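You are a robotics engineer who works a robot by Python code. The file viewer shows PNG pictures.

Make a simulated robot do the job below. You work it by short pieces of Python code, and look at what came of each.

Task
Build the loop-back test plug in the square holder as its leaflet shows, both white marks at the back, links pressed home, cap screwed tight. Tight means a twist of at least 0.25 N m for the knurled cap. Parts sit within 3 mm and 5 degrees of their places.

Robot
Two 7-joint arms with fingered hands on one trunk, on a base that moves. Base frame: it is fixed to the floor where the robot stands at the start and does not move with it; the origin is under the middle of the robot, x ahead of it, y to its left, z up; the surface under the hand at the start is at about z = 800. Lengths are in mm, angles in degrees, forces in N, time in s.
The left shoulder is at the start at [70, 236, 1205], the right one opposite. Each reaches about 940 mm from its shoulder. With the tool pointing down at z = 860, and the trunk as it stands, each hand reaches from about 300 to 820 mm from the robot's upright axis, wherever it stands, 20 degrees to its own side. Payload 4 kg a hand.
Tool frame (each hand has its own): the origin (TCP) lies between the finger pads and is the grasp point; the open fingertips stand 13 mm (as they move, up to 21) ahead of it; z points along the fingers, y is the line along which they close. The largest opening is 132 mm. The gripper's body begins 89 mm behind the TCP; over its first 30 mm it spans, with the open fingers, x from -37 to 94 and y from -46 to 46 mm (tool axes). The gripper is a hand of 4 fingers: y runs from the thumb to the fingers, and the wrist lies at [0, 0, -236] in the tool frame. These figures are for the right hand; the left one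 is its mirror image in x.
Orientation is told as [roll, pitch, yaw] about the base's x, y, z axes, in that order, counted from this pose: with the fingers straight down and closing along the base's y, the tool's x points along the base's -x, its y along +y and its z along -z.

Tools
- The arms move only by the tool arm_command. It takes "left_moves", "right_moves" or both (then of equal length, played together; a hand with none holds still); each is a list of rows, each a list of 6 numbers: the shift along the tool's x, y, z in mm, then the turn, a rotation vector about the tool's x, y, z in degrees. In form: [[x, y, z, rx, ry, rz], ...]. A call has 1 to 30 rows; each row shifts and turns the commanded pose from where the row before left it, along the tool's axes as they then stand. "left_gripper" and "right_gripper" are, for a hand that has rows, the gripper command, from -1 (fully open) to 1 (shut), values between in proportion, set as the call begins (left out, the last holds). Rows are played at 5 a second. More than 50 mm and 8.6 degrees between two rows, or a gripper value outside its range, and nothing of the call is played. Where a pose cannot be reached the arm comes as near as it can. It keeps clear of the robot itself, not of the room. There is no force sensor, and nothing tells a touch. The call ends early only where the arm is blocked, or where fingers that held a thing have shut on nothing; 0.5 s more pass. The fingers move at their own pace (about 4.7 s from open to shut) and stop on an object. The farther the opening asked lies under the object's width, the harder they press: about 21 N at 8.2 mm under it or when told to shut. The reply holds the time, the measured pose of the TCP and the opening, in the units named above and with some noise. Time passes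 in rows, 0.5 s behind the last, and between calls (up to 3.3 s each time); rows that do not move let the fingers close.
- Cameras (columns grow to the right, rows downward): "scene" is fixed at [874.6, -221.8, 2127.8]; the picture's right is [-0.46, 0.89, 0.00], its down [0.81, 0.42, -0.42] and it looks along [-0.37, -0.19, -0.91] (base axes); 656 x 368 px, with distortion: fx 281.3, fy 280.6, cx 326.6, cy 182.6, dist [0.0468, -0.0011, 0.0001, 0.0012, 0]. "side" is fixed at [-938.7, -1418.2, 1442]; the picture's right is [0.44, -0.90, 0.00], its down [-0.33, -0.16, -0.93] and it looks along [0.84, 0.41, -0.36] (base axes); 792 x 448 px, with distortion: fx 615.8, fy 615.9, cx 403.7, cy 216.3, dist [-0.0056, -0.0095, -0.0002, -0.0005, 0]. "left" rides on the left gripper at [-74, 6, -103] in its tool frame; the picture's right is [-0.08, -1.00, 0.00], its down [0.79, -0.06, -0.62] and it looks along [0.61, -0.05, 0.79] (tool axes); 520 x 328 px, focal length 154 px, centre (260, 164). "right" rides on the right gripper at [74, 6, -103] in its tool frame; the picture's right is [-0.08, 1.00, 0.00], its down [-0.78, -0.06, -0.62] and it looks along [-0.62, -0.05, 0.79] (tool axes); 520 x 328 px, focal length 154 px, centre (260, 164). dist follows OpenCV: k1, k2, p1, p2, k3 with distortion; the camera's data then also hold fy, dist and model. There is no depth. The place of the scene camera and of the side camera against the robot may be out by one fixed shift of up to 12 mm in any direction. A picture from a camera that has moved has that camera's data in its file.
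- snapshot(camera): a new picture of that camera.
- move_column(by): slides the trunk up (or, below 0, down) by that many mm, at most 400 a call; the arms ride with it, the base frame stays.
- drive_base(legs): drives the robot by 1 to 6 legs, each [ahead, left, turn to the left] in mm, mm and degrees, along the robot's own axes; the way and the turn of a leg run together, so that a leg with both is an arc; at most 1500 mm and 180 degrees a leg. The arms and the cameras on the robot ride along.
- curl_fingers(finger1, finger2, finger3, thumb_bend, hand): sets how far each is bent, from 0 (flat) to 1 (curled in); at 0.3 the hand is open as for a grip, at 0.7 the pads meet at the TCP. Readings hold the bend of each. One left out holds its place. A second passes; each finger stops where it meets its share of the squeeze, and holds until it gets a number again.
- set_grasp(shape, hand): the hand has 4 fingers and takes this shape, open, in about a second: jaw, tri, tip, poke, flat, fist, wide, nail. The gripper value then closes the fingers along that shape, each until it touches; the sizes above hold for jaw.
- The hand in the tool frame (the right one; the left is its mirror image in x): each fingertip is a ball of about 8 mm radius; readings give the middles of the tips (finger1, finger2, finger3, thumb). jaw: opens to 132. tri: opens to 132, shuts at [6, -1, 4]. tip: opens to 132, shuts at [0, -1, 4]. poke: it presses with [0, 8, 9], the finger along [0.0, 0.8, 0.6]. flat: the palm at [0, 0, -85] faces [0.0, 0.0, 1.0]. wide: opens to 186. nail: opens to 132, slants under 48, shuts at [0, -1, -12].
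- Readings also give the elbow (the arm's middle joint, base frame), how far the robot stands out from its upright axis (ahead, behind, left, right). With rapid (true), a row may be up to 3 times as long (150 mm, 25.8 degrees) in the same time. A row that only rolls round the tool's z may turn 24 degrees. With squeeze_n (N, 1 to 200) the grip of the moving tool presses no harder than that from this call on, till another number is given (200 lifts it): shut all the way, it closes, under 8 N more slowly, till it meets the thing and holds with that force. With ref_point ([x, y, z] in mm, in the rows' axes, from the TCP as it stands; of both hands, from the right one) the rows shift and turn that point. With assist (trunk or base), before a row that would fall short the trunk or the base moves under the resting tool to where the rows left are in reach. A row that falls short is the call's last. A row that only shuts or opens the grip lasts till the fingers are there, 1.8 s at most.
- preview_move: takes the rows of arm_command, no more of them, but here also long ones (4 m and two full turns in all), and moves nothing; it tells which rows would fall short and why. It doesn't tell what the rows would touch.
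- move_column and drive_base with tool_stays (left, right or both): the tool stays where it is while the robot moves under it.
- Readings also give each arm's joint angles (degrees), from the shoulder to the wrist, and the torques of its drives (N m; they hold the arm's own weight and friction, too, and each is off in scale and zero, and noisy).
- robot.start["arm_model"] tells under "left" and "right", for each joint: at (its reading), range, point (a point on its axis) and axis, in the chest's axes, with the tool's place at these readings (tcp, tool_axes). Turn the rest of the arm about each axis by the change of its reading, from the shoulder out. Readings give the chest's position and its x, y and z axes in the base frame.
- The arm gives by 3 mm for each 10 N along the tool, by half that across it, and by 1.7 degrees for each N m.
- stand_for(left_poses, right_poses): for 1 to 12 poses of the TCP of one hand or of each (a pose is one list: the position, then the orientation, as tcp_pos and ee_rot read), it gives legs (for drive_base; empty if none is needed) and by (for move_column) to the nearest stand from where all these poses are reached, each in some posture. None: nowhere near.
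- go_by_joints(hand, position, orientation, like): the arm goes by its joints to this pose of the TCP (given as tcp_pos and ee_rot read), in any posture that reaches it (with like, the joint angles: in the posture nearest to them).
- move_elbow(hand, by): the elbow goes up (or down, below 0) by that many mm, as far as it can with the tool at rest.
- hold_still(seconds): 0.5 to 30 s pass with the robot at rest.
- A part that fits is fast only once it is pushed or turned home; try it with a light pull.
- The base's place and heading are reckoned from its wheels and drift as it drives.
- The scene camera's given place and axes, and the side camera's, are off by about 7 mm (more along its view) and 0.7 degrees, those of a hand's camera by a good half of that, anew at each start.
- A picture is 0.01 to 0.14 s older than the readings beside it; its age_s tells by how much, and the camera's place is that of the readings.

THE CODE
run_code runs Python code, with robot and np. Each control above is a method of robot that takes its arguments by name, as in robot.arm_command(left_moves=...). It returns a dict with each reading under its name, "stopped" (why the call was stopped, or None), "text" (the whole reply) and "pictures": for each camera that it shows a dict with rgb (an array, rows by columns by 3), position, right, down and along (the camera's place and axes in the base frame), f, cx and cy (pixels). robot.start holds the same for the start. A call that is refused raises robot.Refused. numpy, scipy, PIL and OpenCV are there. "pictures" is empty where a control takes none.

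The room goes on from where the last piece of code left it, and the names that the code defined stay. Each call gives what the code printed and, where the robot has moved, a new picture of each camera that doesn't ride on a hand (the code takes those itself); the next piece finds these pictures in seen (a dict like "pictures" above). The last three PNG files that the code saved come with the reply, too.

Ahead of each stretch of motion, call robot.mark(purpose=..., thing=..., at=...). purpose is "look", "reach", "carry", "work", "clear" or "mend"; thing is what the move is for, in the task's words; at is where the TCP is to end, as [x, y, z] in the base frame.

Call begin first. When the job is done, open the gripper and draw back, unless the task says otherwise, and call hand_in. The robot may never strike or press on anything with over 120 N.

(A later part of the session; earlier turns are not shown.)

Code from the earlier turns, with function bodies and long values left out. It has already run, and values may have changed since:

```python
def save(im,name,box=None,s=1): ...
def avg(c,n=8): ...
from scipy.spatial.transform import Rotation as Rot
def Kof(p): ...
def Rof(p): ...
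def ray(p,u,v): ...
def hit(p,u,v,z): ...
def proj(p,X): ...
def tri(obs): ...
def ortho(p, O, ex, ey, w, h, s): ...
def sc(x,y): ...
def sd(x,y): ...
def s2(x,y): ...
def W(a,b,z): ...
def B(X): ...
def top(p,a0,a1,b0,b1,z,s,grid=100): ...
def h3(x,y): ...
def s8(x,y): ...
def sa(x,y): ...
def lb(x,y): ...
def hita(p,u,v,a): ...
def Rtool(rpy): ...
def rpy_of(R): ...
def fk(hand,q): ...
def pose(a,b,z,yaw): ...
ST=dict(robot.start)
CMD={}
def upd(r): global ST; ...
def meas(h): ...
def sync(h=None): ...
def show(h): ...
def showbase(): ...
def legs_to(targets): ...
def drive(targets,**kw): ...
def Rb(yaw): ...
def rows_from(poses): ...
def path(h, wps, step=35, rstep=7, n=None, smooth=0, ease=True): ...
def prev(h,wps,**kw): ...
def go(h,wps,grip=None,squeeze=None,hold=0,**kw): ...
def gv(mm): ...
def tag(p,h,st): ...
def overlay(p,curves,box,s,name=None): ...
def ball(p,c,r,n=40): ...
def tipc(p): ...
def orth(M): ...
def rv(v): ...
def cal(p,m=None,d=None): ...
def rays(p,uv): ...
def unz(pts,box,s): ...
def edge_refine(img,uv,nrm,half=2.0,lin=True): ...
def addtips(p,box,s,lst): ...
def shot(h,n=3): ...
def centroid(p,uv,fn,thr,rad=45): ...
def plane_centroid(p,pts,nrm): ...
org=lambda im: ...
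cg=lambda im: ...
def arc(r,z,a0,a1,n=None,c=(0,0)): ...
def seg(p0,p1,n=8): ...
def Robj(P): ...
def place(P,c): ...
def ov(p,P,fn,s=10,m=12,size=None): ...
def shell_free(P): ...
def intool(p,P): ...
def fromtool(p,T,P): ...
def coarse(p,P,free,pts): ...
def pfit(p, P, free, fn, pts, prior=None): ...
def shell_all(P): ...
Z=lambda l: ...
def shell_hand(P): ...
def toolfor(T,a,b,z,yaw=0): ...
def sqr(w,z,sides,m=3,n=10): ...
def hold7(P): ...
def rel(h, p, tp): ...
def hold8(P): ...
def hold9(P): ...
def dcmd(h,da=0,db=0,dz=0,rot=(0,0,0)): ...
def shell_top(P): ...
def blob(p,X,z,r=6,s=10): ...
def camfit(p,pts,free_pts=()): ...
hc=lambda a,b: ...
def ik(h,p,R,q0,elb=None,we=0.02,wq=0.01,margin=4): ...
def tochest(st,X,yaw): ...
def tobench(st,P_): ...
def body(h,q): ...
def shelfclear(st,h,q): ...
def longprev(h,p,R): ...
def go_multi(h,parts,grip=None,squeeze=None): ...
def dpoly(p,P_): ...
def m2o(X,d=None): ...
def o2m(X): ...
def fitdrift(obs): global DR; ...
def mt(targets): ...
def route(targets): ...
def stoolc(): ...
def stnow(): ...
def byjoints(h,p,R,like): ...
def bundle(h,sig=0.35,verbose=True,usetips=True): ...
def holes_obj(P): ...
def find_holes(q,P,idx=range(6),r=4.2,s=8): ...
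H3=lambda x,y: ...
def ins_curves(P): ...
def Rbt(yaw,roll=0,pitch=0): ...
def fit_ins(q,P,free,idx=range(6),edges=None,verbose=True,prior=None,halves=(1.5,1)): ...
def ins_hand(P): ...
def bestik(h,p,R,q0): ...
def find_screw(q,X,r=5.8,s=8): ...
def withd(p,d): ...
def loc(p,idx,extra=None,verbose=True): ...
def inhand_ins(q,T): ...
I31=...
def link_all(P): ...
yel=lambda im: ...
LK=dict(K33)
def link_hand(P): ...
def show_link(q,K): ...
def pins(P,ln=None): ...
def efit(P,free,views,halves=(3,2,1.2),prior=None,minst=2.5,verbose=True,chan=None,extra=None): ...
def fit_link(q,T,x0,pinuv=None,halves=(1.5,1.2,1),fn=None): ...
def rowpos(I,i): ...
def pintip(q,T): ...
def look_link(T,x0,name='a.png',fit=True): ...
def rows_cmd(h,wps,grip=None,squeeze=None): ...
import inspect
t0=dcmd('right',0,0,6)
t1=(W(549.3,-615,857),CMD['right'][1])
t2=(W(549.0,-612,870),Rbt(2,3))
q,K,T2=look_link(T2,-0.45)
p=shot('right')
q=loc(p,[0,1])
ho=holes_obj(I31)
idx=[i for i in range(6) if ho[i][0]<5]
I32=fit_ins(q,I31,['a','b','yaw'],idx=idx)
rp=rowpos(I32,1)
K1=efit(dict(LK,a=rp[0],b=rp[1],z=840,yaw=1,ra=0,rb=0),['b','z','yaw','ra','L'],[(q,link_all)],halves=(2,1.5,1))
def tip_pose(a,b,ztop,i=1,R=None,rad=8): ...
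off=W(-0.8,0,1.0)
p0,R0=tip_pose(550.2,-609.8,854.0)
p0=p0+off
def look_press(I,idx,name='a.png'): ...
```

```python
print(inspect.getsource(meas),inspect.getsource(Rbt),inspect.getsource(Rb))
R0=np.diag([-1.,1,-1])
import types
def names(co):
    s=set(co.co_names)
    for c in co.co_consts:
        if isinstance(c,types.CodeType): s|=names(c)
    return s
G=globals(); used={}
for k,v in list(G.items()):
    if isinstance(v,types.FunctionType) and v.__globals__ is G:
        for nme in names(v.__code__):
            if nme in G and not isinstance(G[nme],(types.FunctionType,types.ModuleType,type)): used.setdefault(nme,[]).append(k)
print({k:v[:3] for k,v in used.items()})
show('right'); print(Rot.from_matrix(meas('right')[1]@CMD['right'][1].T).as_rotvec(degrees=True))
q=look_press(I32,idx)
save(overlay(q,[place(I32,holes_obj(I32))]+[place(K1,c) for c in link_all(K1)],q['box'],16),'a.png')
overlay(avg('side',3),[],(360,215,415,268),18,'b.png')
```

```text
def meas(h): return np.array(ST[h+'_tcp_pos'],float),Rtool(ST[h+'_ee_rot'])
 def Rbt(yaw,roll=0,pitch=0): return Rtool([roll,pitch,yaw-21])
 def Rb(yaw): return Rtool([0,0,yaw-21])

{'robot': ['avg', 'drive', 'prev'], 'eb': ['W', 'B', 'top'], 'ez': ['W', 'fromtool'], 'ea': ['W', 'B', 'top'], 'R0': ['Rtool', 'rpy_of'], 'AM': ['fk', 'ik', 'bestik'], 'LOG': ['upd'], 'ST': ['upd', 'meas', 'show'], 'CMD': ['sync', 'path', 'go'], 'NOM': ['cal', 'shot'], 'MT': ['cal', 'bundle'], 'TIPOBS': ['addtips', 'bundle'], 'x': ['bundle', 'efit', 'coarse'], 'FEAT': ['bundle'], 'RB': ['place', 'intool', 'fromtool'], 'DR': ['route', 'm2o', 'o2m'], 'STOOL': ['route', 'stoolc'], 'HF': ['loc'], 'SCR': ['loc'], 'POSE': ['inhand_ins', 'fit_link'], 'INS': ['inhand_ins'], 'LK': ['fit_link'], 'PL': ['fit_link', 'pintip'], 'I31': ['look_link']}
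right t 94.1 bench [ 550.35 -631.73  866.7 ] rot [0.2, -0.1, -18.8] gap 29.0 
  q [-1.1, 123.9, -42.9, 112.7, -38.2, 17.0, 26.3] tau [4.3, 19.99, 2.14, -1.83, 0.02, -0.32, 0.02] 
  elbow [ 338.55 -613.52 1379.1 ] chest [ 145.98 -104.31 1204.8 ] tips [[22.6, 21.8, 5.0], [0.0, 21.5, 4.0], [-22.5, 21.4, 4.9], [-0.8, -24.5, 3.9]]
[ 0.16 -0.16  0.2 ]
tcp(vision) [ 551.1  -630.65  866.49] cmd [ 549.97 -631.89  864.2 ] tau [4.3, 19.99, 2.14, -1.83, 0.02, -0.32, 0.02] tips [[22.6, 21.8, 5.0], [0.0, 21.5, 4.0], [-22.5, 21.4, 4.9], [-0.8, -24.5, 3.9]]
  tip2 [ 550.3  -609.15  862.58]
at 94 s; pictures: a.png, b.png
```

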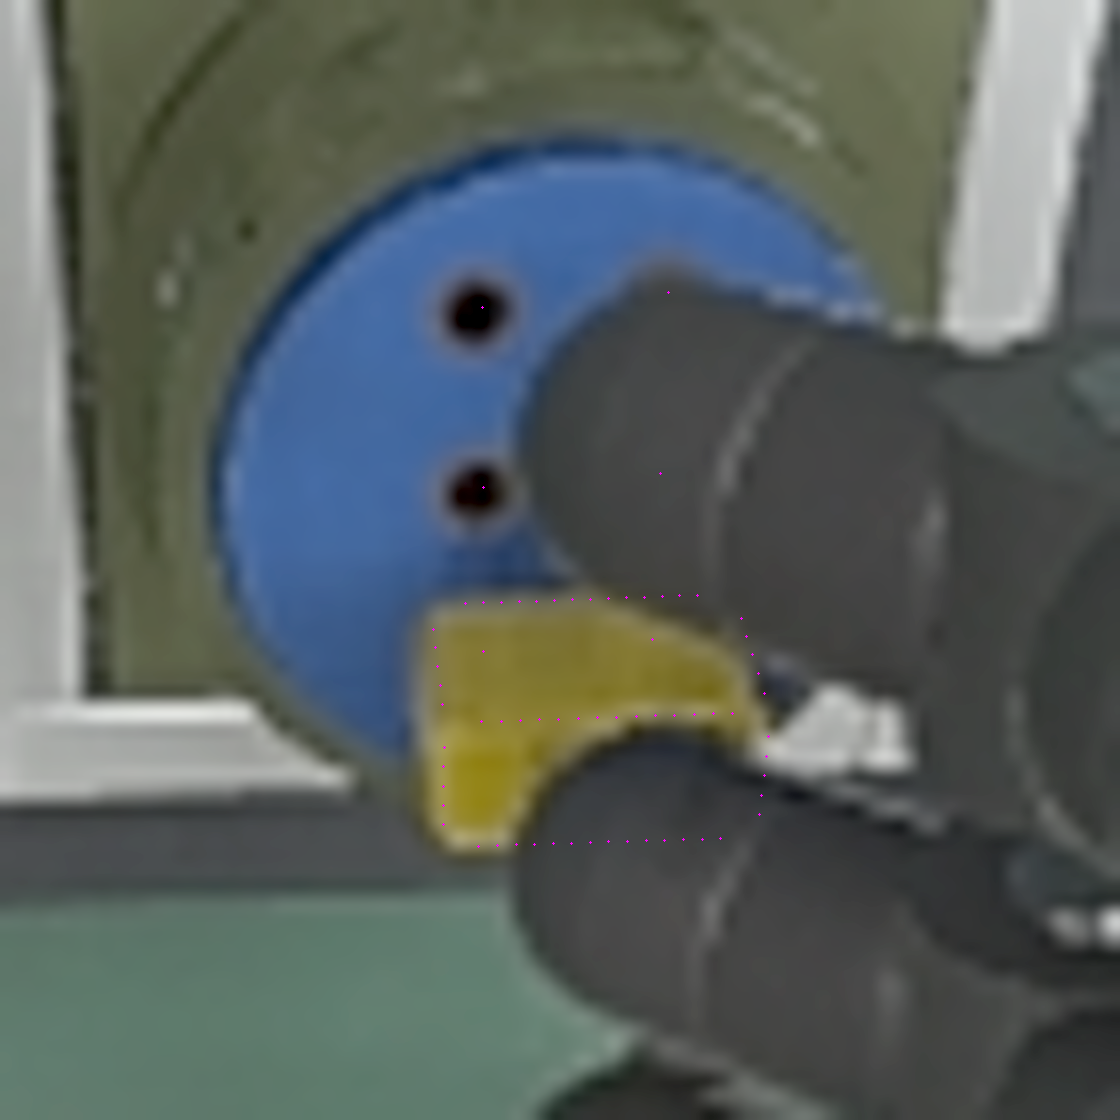

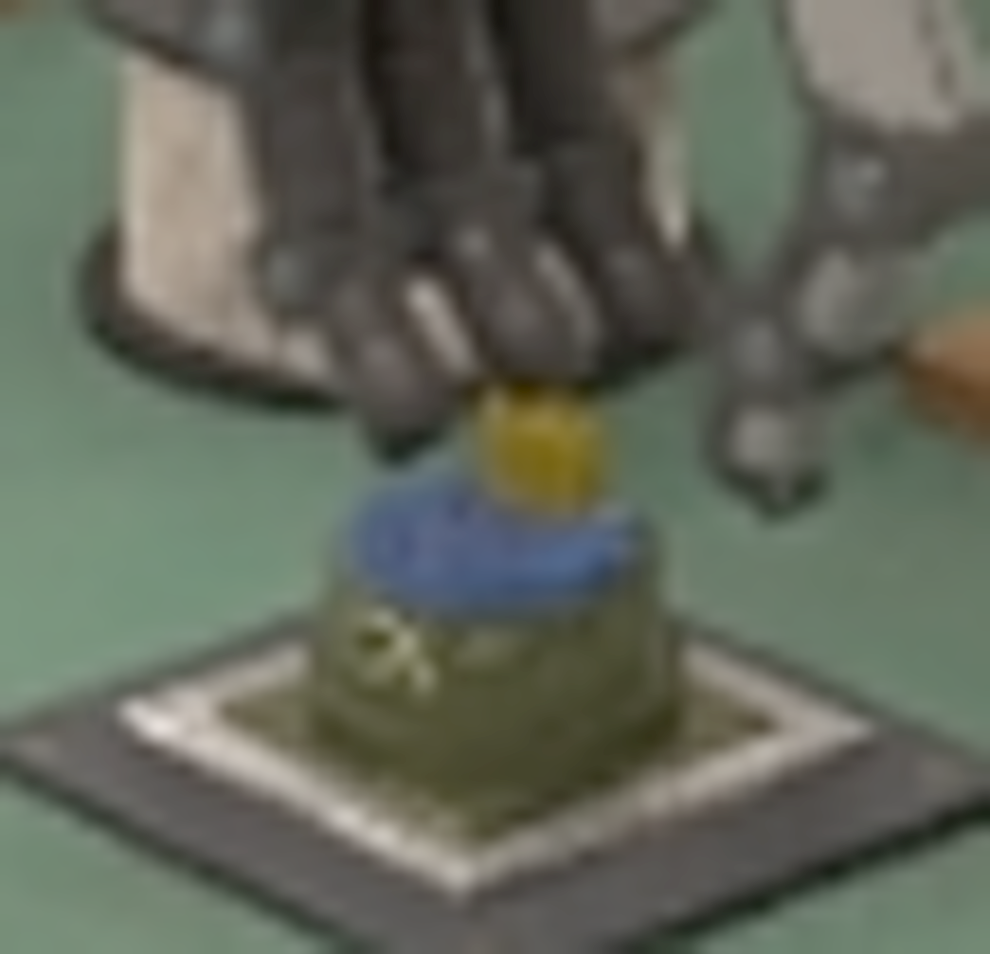

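```python
r=go('right',[dcmd('right',0,0,-5)],n=2)
q=look_press(I32,idx)
save(overlay(q,[place(I32,holes_obj(I32))]+[place(K1,c) for c in link_all(K1)],q['box'],16),'a.png')
overlay(avg('side',3),[],(360,215,415,268),18,'b.png')
```

```text
err [2.44 1.49 7.8 ] [ 0.5  -0.38  0.1 ]
tcp(vision) [ 551.46 -629.76  865.97] cmd [ 549.97 -631.89  859.2 ] tau [1.71, 15.26, 0.74, -1.87, -0.17, -0.93, 0.05] tips [[22.6, 21.8, 5.0], [-1.0, 21.0, 4.2], [-22.5, 21.4, 4.9], [-0.8, -24.5, 3.9]]
  tip2 [ 551.68 -608.69  861.98]
at 95 s; pictures: scene, side, a.png, b.png
```

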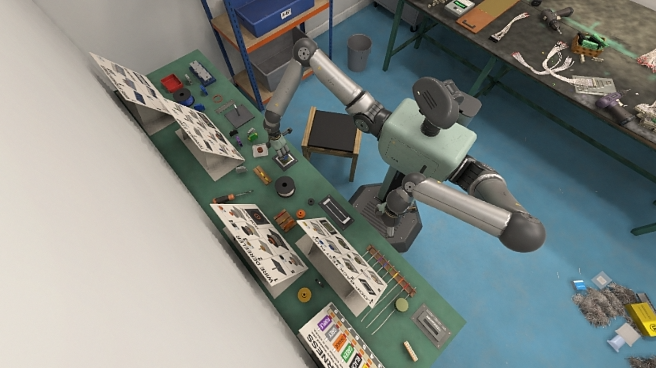

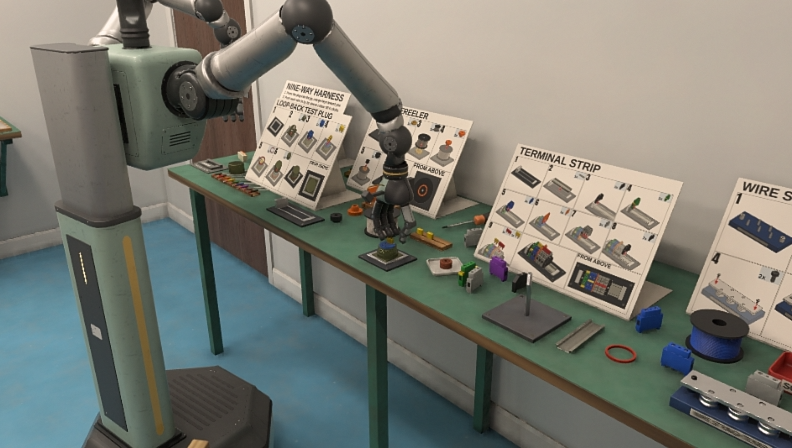

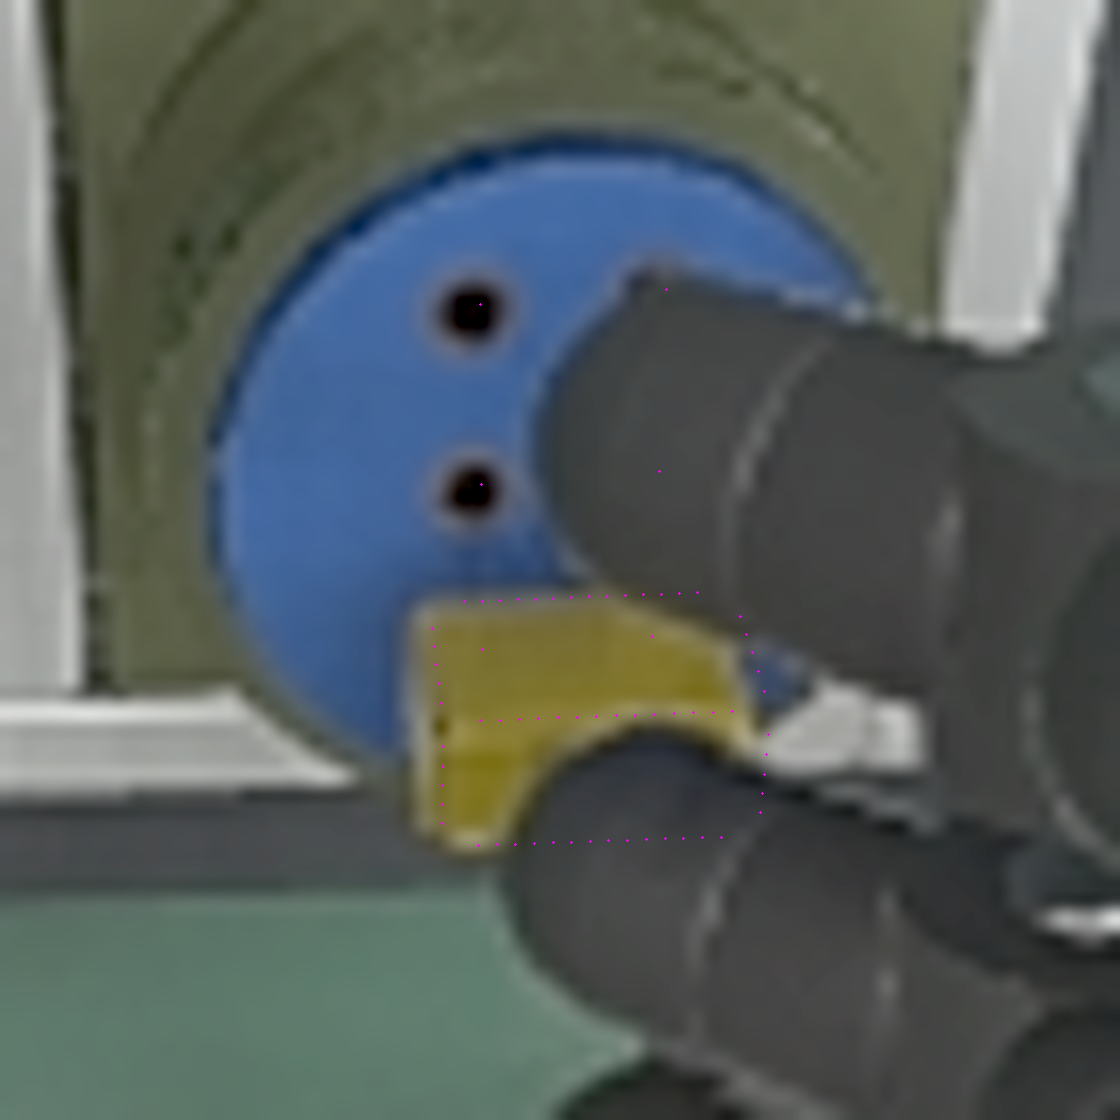

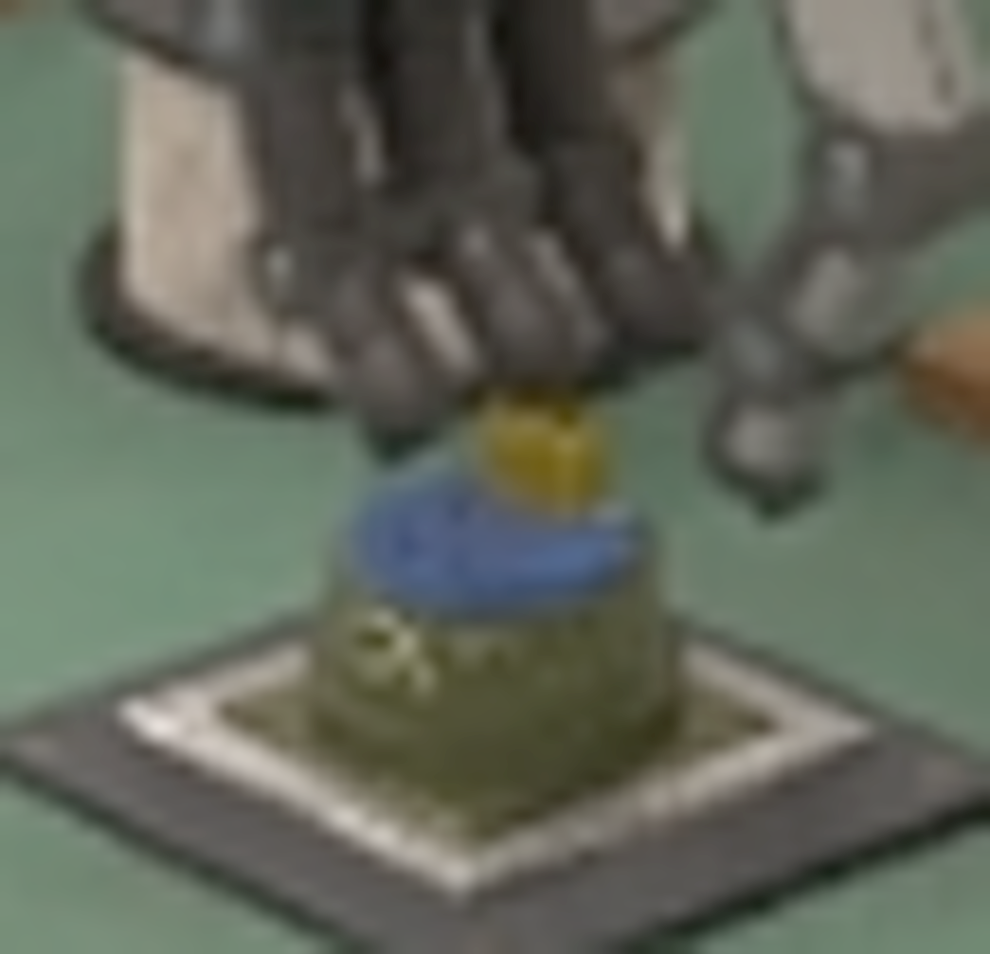

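```python
r=go('right',[dcmd('right',-1.0,-1.2,-4)],n=2)
q=look_press(I32,idx)
save(overlay(q,[place(I32,holes_obj(I32))]+[place(K1,c) for c in link_all(K1)],q['box'],16),'a.png')
overlay(avg('side',3),[],(360,215,415,268),18,'b.png')
```

```text
err [ 3.39  3.1  11.6 ] [ 0.57 -0.51  0.2 ]
tcp(vision) [ 551.36 -629.43  866.03] cmd [ 548.97 -633.09  855.2 ] tau [0.81, 12.92, -1.12, -1.05, -0.5, -1.0, 0.05] tips [[22.6, 21.8, 5.0], [0.9, 19.8, 4.4], [-22.5, 21.4, 4.9], [-0.8, -24.5, 3.9]]
  tip2 [ 549.72 -609.62  861.88]
at 96 s; pictures: scene, side, a.png, b.png
```

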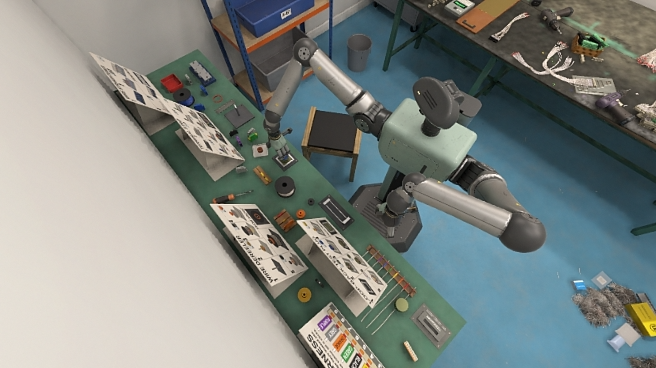

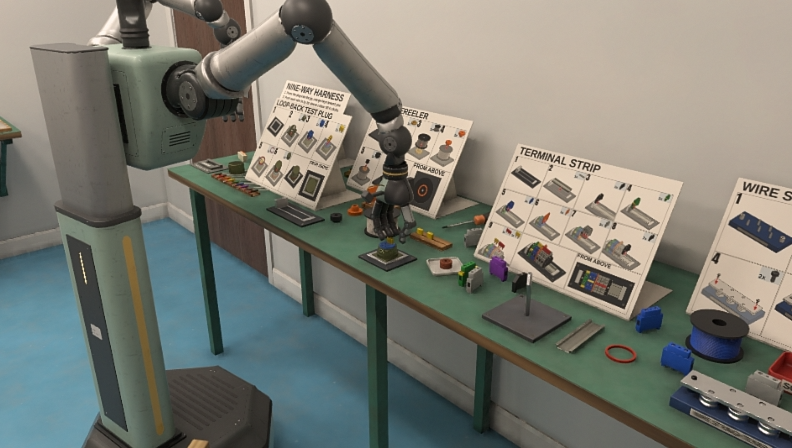

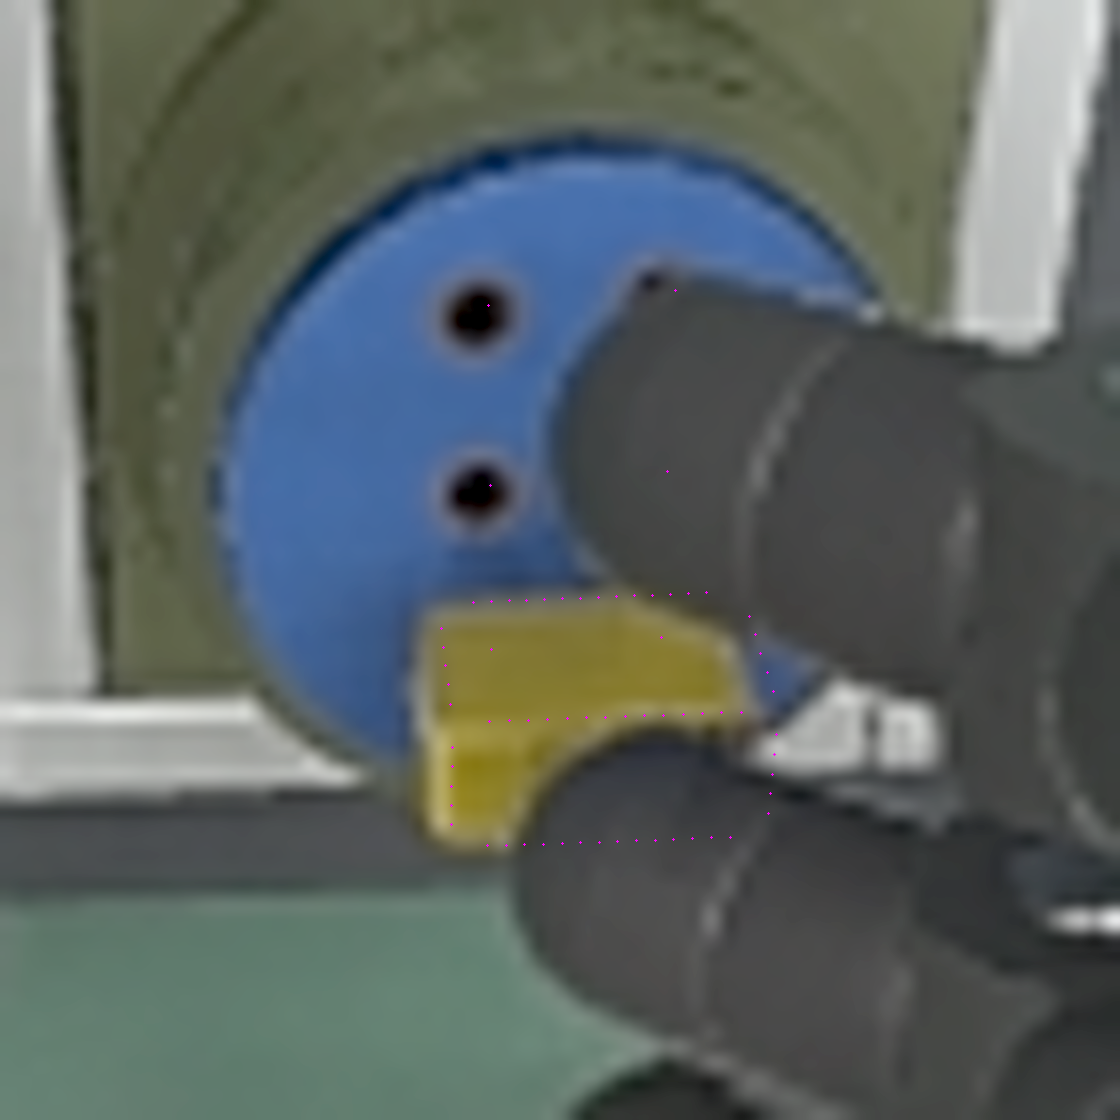

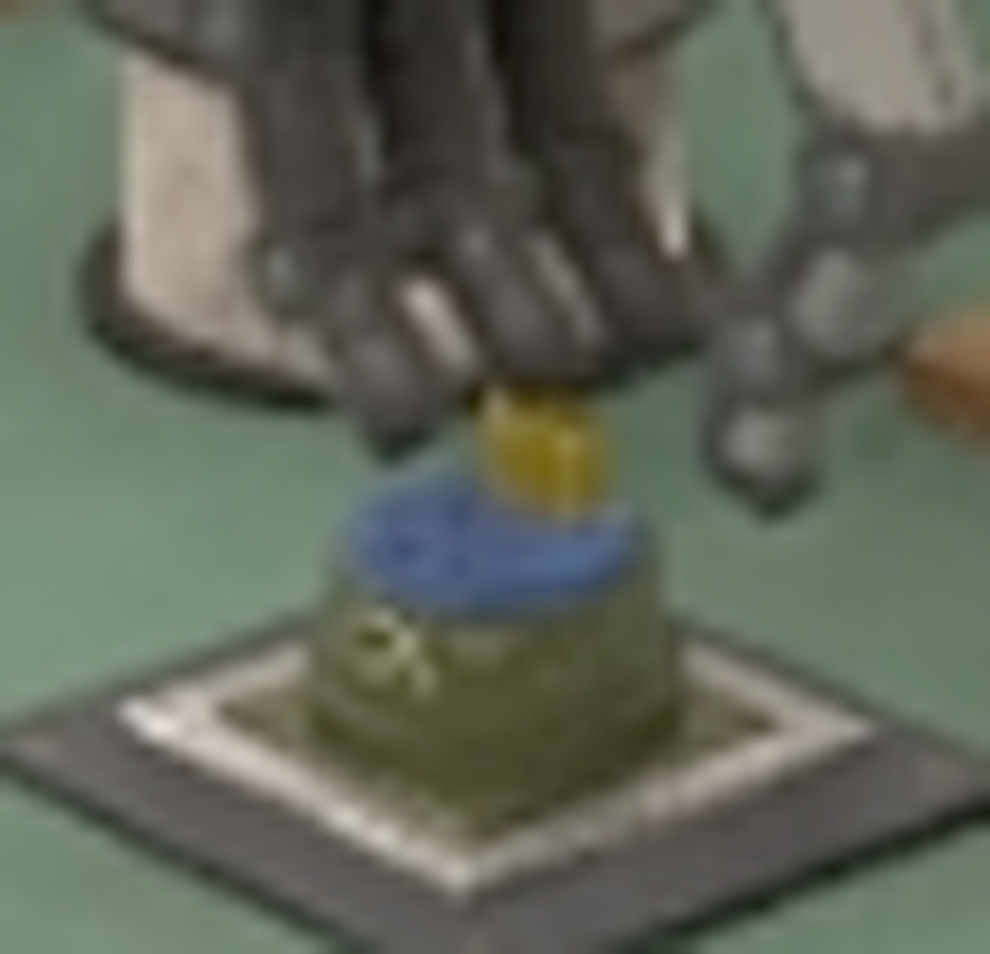

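```python
Rp=Rbt(2.5,1)
tA=(W(549.6,-631,872),Rbt(2,0)); tB=(W(550.0,-611.5,871),Rp)
robot.mark(purpose='work',thing='first yellow link (light pull)',at=W(550,-611.5,857).tolist())
r=go_multi('right',[([tA],dict(n=2)),([tB],dict(n=2))])
q=look_press(I32,idx)
I33=fit_ins(q,I32,['a','b','yaw'],idx=idx); rp=rowpos(I33,1); print(rp)
K1=efit(dict(LK,a=rp[0],b=rp[1],z=840,yaw=1,ra=0,rb=0),['b','z','yaw','ra','L'],[(q,link_all)],halves=(2,1.5,1))
save(overlay(q,[place(I33,holes_obj(I33))]+[place(K1,c) for c in link_all(K1)],q['box'],16),'a.png'); q_post=q
```

```text
err [ 0.8  -1.31 -1.  ] [-0.25 -0.13  0.1 ]
tcp(vision) [ 551.7  -611.44  869.51] cmd [ 550.  -611.5  871. ] tau [5.69, 22.45, 3.4, -1.48, -0.01, 0.06, 0.11] tips [[22.6, 21.8, 5.0], [0.4, 25.7, 6.7], [-22.5, 21.4, 4.9], [-0.8, -24.5, 3.9]]
  tip2 [ 550.17 -585.69  863.21]
a=541.06(0.05) b=-610.59(0.06) yaw=2.76(0.37) n 8 rms 0.18
[ 550.57 -610.13  838.72]
b=-610.49(0.25) z=839.53(0.09) yaw=0.32(1.04) ra=-1.12(1.29) L=18.00(0.14) n 62 med px 0.09
at 97 s; pictures: scene, side, a.png
```

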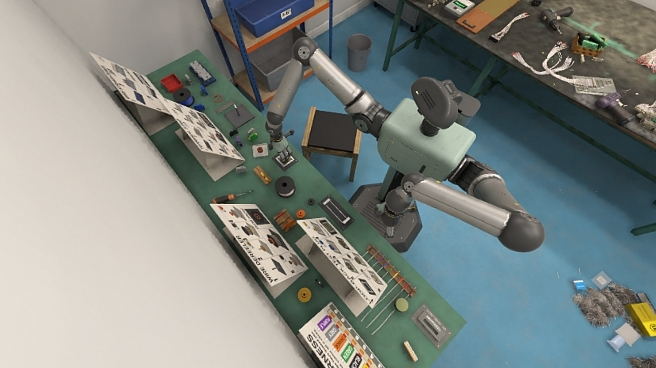

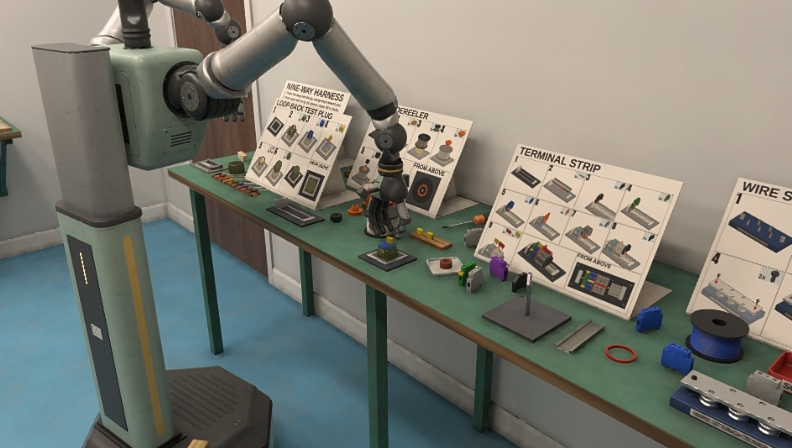

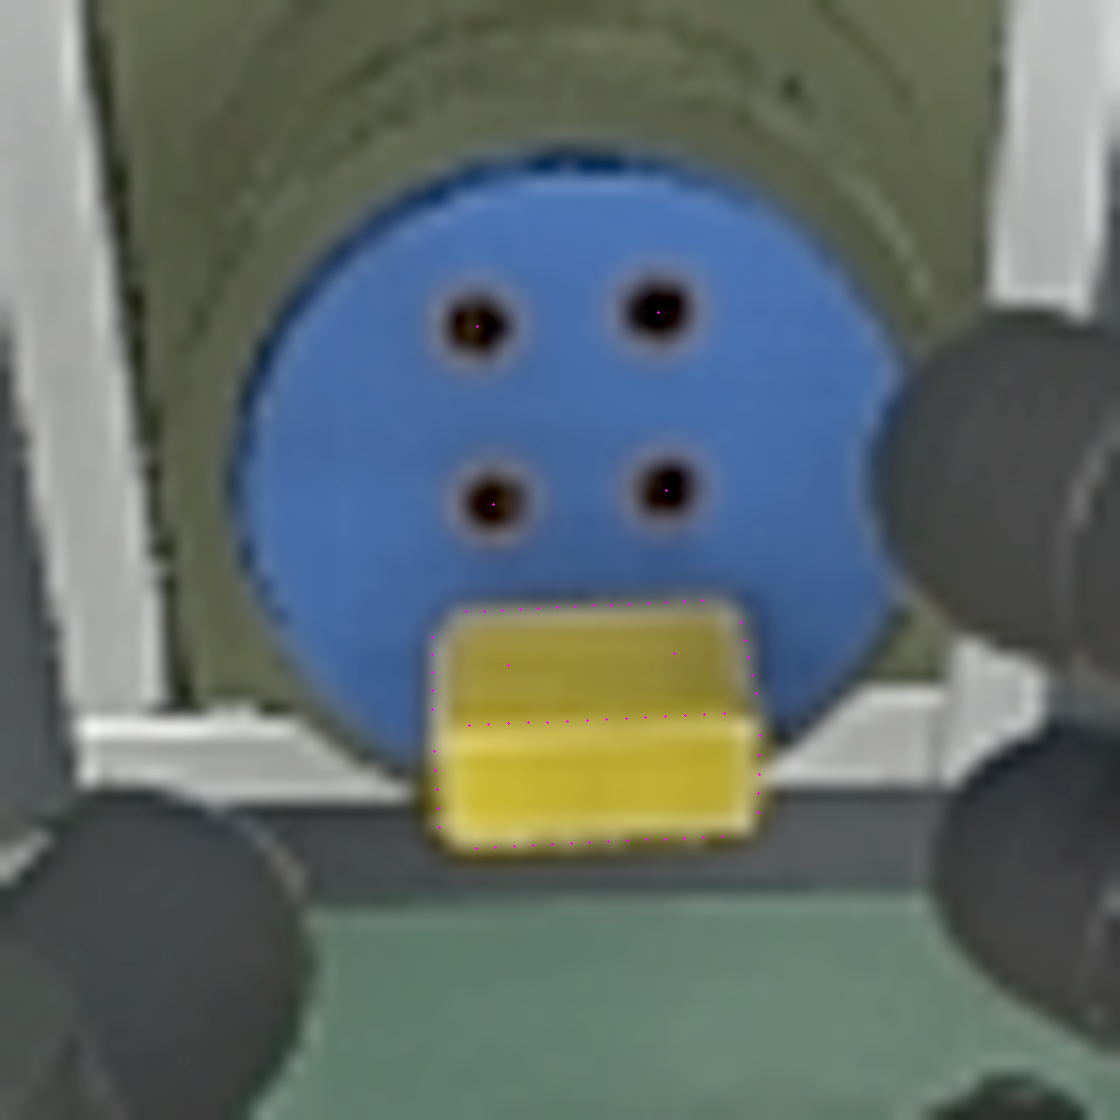

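```python
tC=(W(549.6,-612.5,855.8),Rbt(2.5,0.5))
r=go('right',[tC],n=2,squeeze=6)
r=upd(robot.curl_fingers(finger2=0.67,thumb_bend=0.70,hand='right'))
show('right'); print(ST['right_bend'])
q=look_press(I33,idx)
Ia=fit_ins(q,I33,['a','b','yaw'],idx=idx); rp=rowpos(Ia,1); print(rp)
Ka=efit(dict(K1,a=rp[0]),['b','z','yaw','ra','L'],[(q,link_all)],halves=(2,1.5,1))
save(overlay(q,[place(Ia,holes_obj(Ia))]+[place(Ka,c) for c in link_all(Ka)],q['box'],16),'a.png')
```

```text
err [ 1.3 -0.6 -1.8] [ 0.22  0.03 -0.  ]
right t 98.9 bench [ 550.87 -613.    854.3 ] rot [0.6, 0.0, -18.5] gap 30.1 
  q [-2.8, 122.7, -40.9, 114.7, -38.3, 14.6, 28.1] tau [5.26, 21.66, 3.46, -1.71, 0.01, 0.1, 0.05] 
  elbow [ 346.11 -612.55 1375.5 ] chest [ 147.33 -104.76 1205.6 ] tips [[22.6, 21.8, 5.0], [0.2, 16.9, 6.2], [-22.5, 21.4, 4.9], [-0.3, -15.9, 6.1]]
[0.61, 0.64, 0.61, 0.68]
tcp(vision) [ 550.51 -612.76  854.31] cmd [ 549.6 -612.5  855.8] tau [5.26, 21.66, 3.46, -1.71, 0.01, 0.1, 0.05] tips [[22.6, 21.8, 5.0], [0.2, 16.9, 6.2], [-22.5, 21.4, 4.9], [-0.3, -15.9, 6.1]]
  tip2 [ 549.54 -595.82  848.28]
a=540.99(0.05) b=-611.87(0.06) yaw=1.09(0.35) n 8 rms 0.38
[ 550.51 -611.68  838.72]
b=-612.11(0.24) z=839.25(0.07) yaw=-1.31(1.03) ra=-1.56(1.18) L=17.57(0.12) n 62 med px 0.09
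at 99 s; pictures: scene, side, a.png
```

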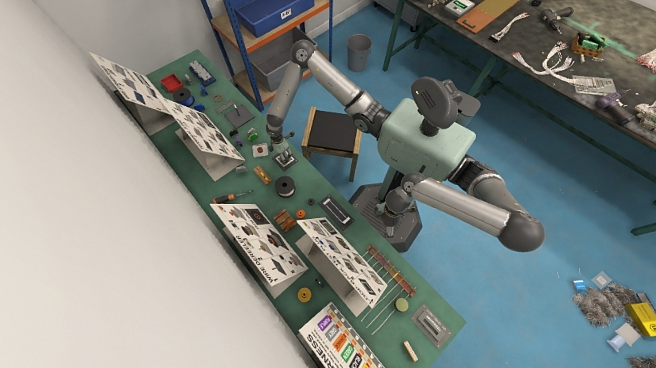

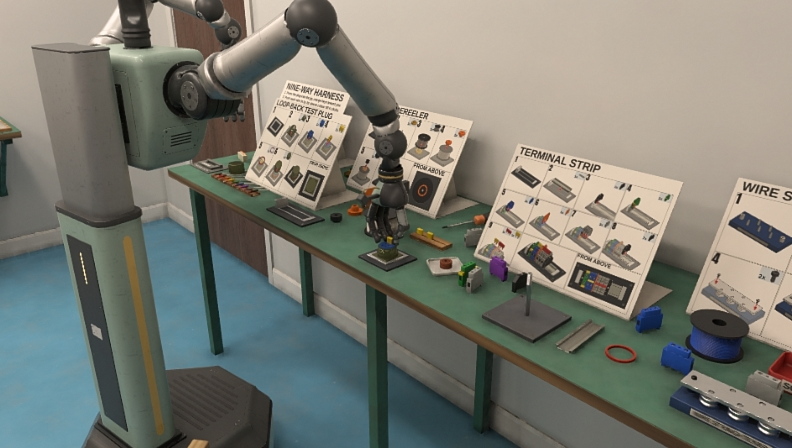

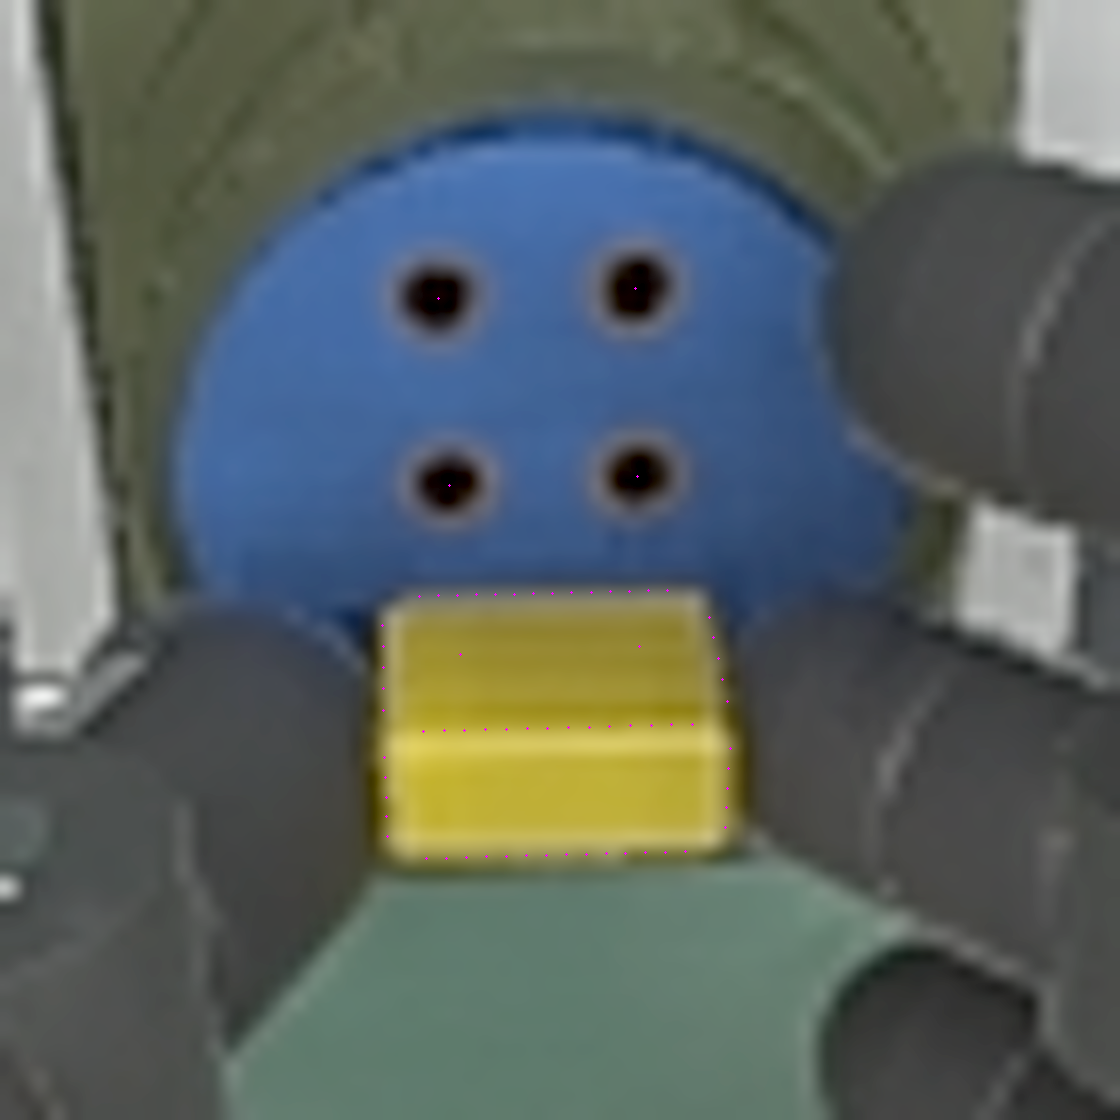

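```python
r=go('right',[dcmd('right',0,0.3,3)],n=2)
q=look_press(I33,idx)
Ib=fit_ins(q,dict(Ia,z=Ia['z']+1.5),['z','b','yaw'],idx=idx); print(Ia['z'])
Kb=efit(dict(Ka,z=Ka['z']+2),['b','z','yaw','ra','L'],[(q,link_all)],halves=(2,1.5,1))
save(overlay(q,[place(Ib,holes_obj(Ib))]+[place(Kb,c) for c in link_all(Kb)],q['box'],16),'a.png')
overlay(avg('side',3),[],(360,215,415,268),18,'b.png')
```

```text
err [-0.4  -0.91 -2.8 ] [ 0.09 -0.03 -0.  ]
tcp(vision) [ 550.22 -612.43  856.28] cmd [ 549.6 -612.2  858.8] tau [5.86, 22.03, 3.78, -1.12, 0.03, 0.25, 0.09] tips [[22.6, 21.8, 5.0], [0.0, 18.7, 7.2], [-22.5, 21.4, 4.9], [0.1, -14.2, 5.2]]
  tip2 [ 549.36 -593.69  849.25]
z=812.55(0.12) b=-609.65(0.06) yaw=1.08(0.38) n 8 rms 0.97
811.720578575744
b=-612.68(0.44) z=840.54(0.13) yaw=-10.16(1.38) ra=-16.73(2.06) L=18.73(0.42) n 54 med px 0.11
at 99 s; pictures: scene, side, a.png, b.png
```

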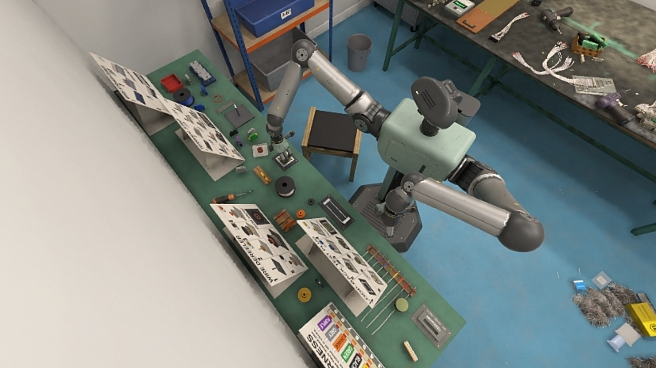

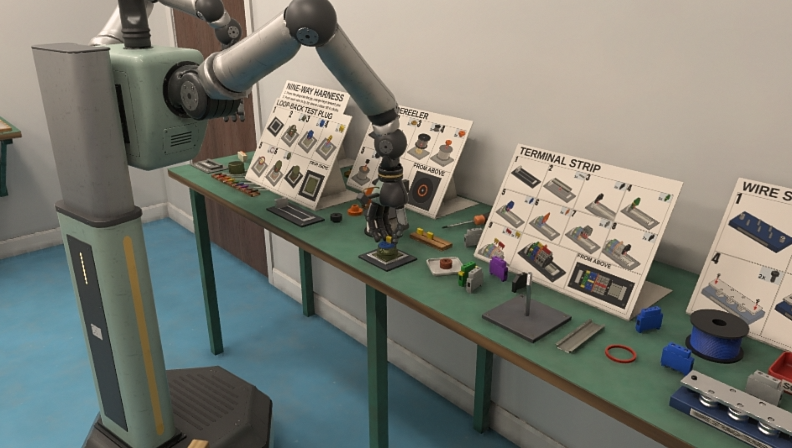

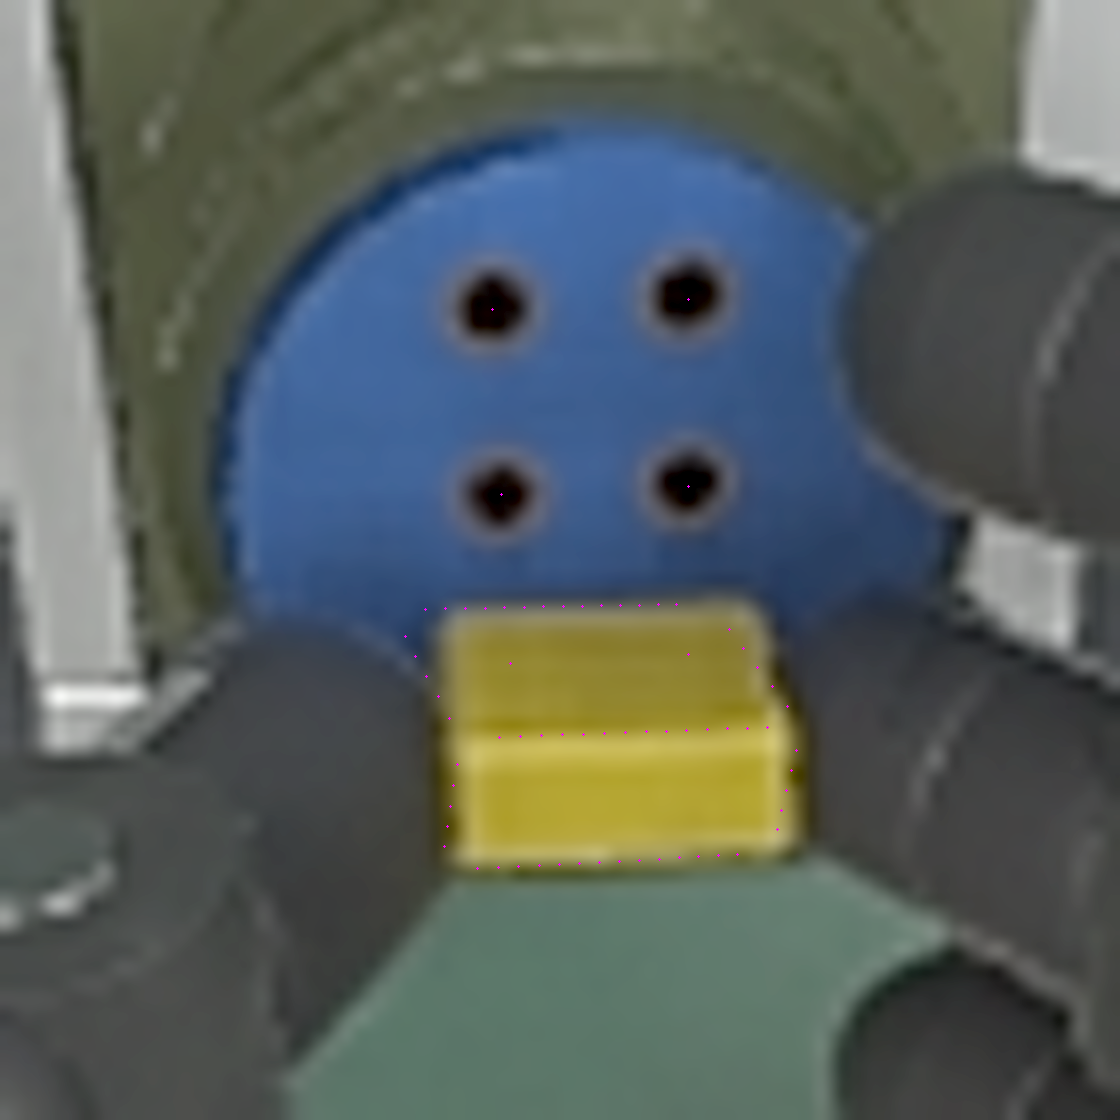

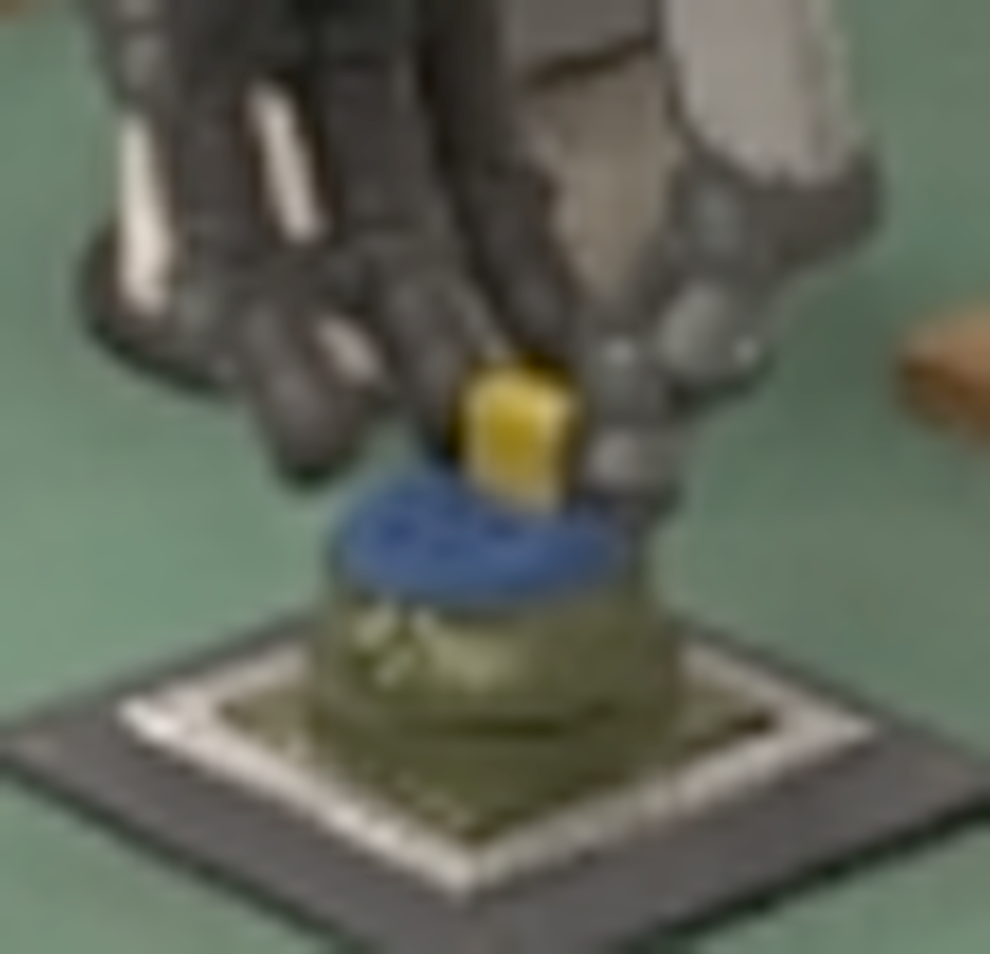

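```python
r=go('right',[dcmd('right',0,-1.0,-3.3)],n=1)
tD=CMD['right']; tE=(W(689.8,-613,858),Rbt(0,2))
robot.mark(purpose='reach',thing='second yellow link',at=W(689.8,-613,826).tolist())
r=go_multi('right',[([tD],dict(n=3)),([(W(551,-612.5,876),Rbt(2,1)),(W(600,-612.5,880),Rbt(1,1.5)),tE],dict(n=8,smooth=8))],grip=gv(26),squeeze=12)
show('right')
p=shot('right'); q=cal(p); print(B(q['tcp']))
K2=efit(dict(LK,b=-610),['a','b','yaw'],[(q,link_all)],halves=(3,2,1.2))
K3=efit(dict(LK,b=-572),['a','b','yaw'],[(q,link_all)],halves=(3,2,1.2))
save(overlay(q,[place(K2,c) for c in link_all(K2)]+[place(K3,c) for c in link_all(K3)],(225,95,335,165),10),'a.png')
overlay(avg('side',3),[],(360,215,415,268),18,'b.png')
```

```text
err [ 1.   -0.23 -0.2 ] [ 0.09 -0.03 -0.  ]
err [ 1.42 -0.65 -1.3 ] [ 0.15 -0.16  0.1 ]
right t 103.5 bench [ 691.22 -613.65  856.7 ] rot [2.2, -0.1, -20.9] gap 24.9 
  q [-36.0, 121.9, -5.9, 88.9, -42.5, 27.8, 30.6] tau [10.69, 17.27, 3.77, -2.17, 0.11, 0.03, 0.04] 
  elbow [ 440.58 -588.82 1332.  ] chest [ 147.92 -104.64 1206.1 ] tips [[22.1, 20.3, 4.9], [0.2, 21.4, 4.7], [-23.5, 21.4, 5.6], [0.6, -22.9, 4.4]]
[ 691.22 -613.65  856.7 ]
a=691.29(0.06) b=-610.77(0.08) yaw=-0.72(0.73) n 62 med px 0.11
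a=692.21(0.13) b=-572.80(0.15) yaw=10.83(1.33) n 31 med px 0.43
at 104 s; pictures: scene, side, a.png, b.png
```

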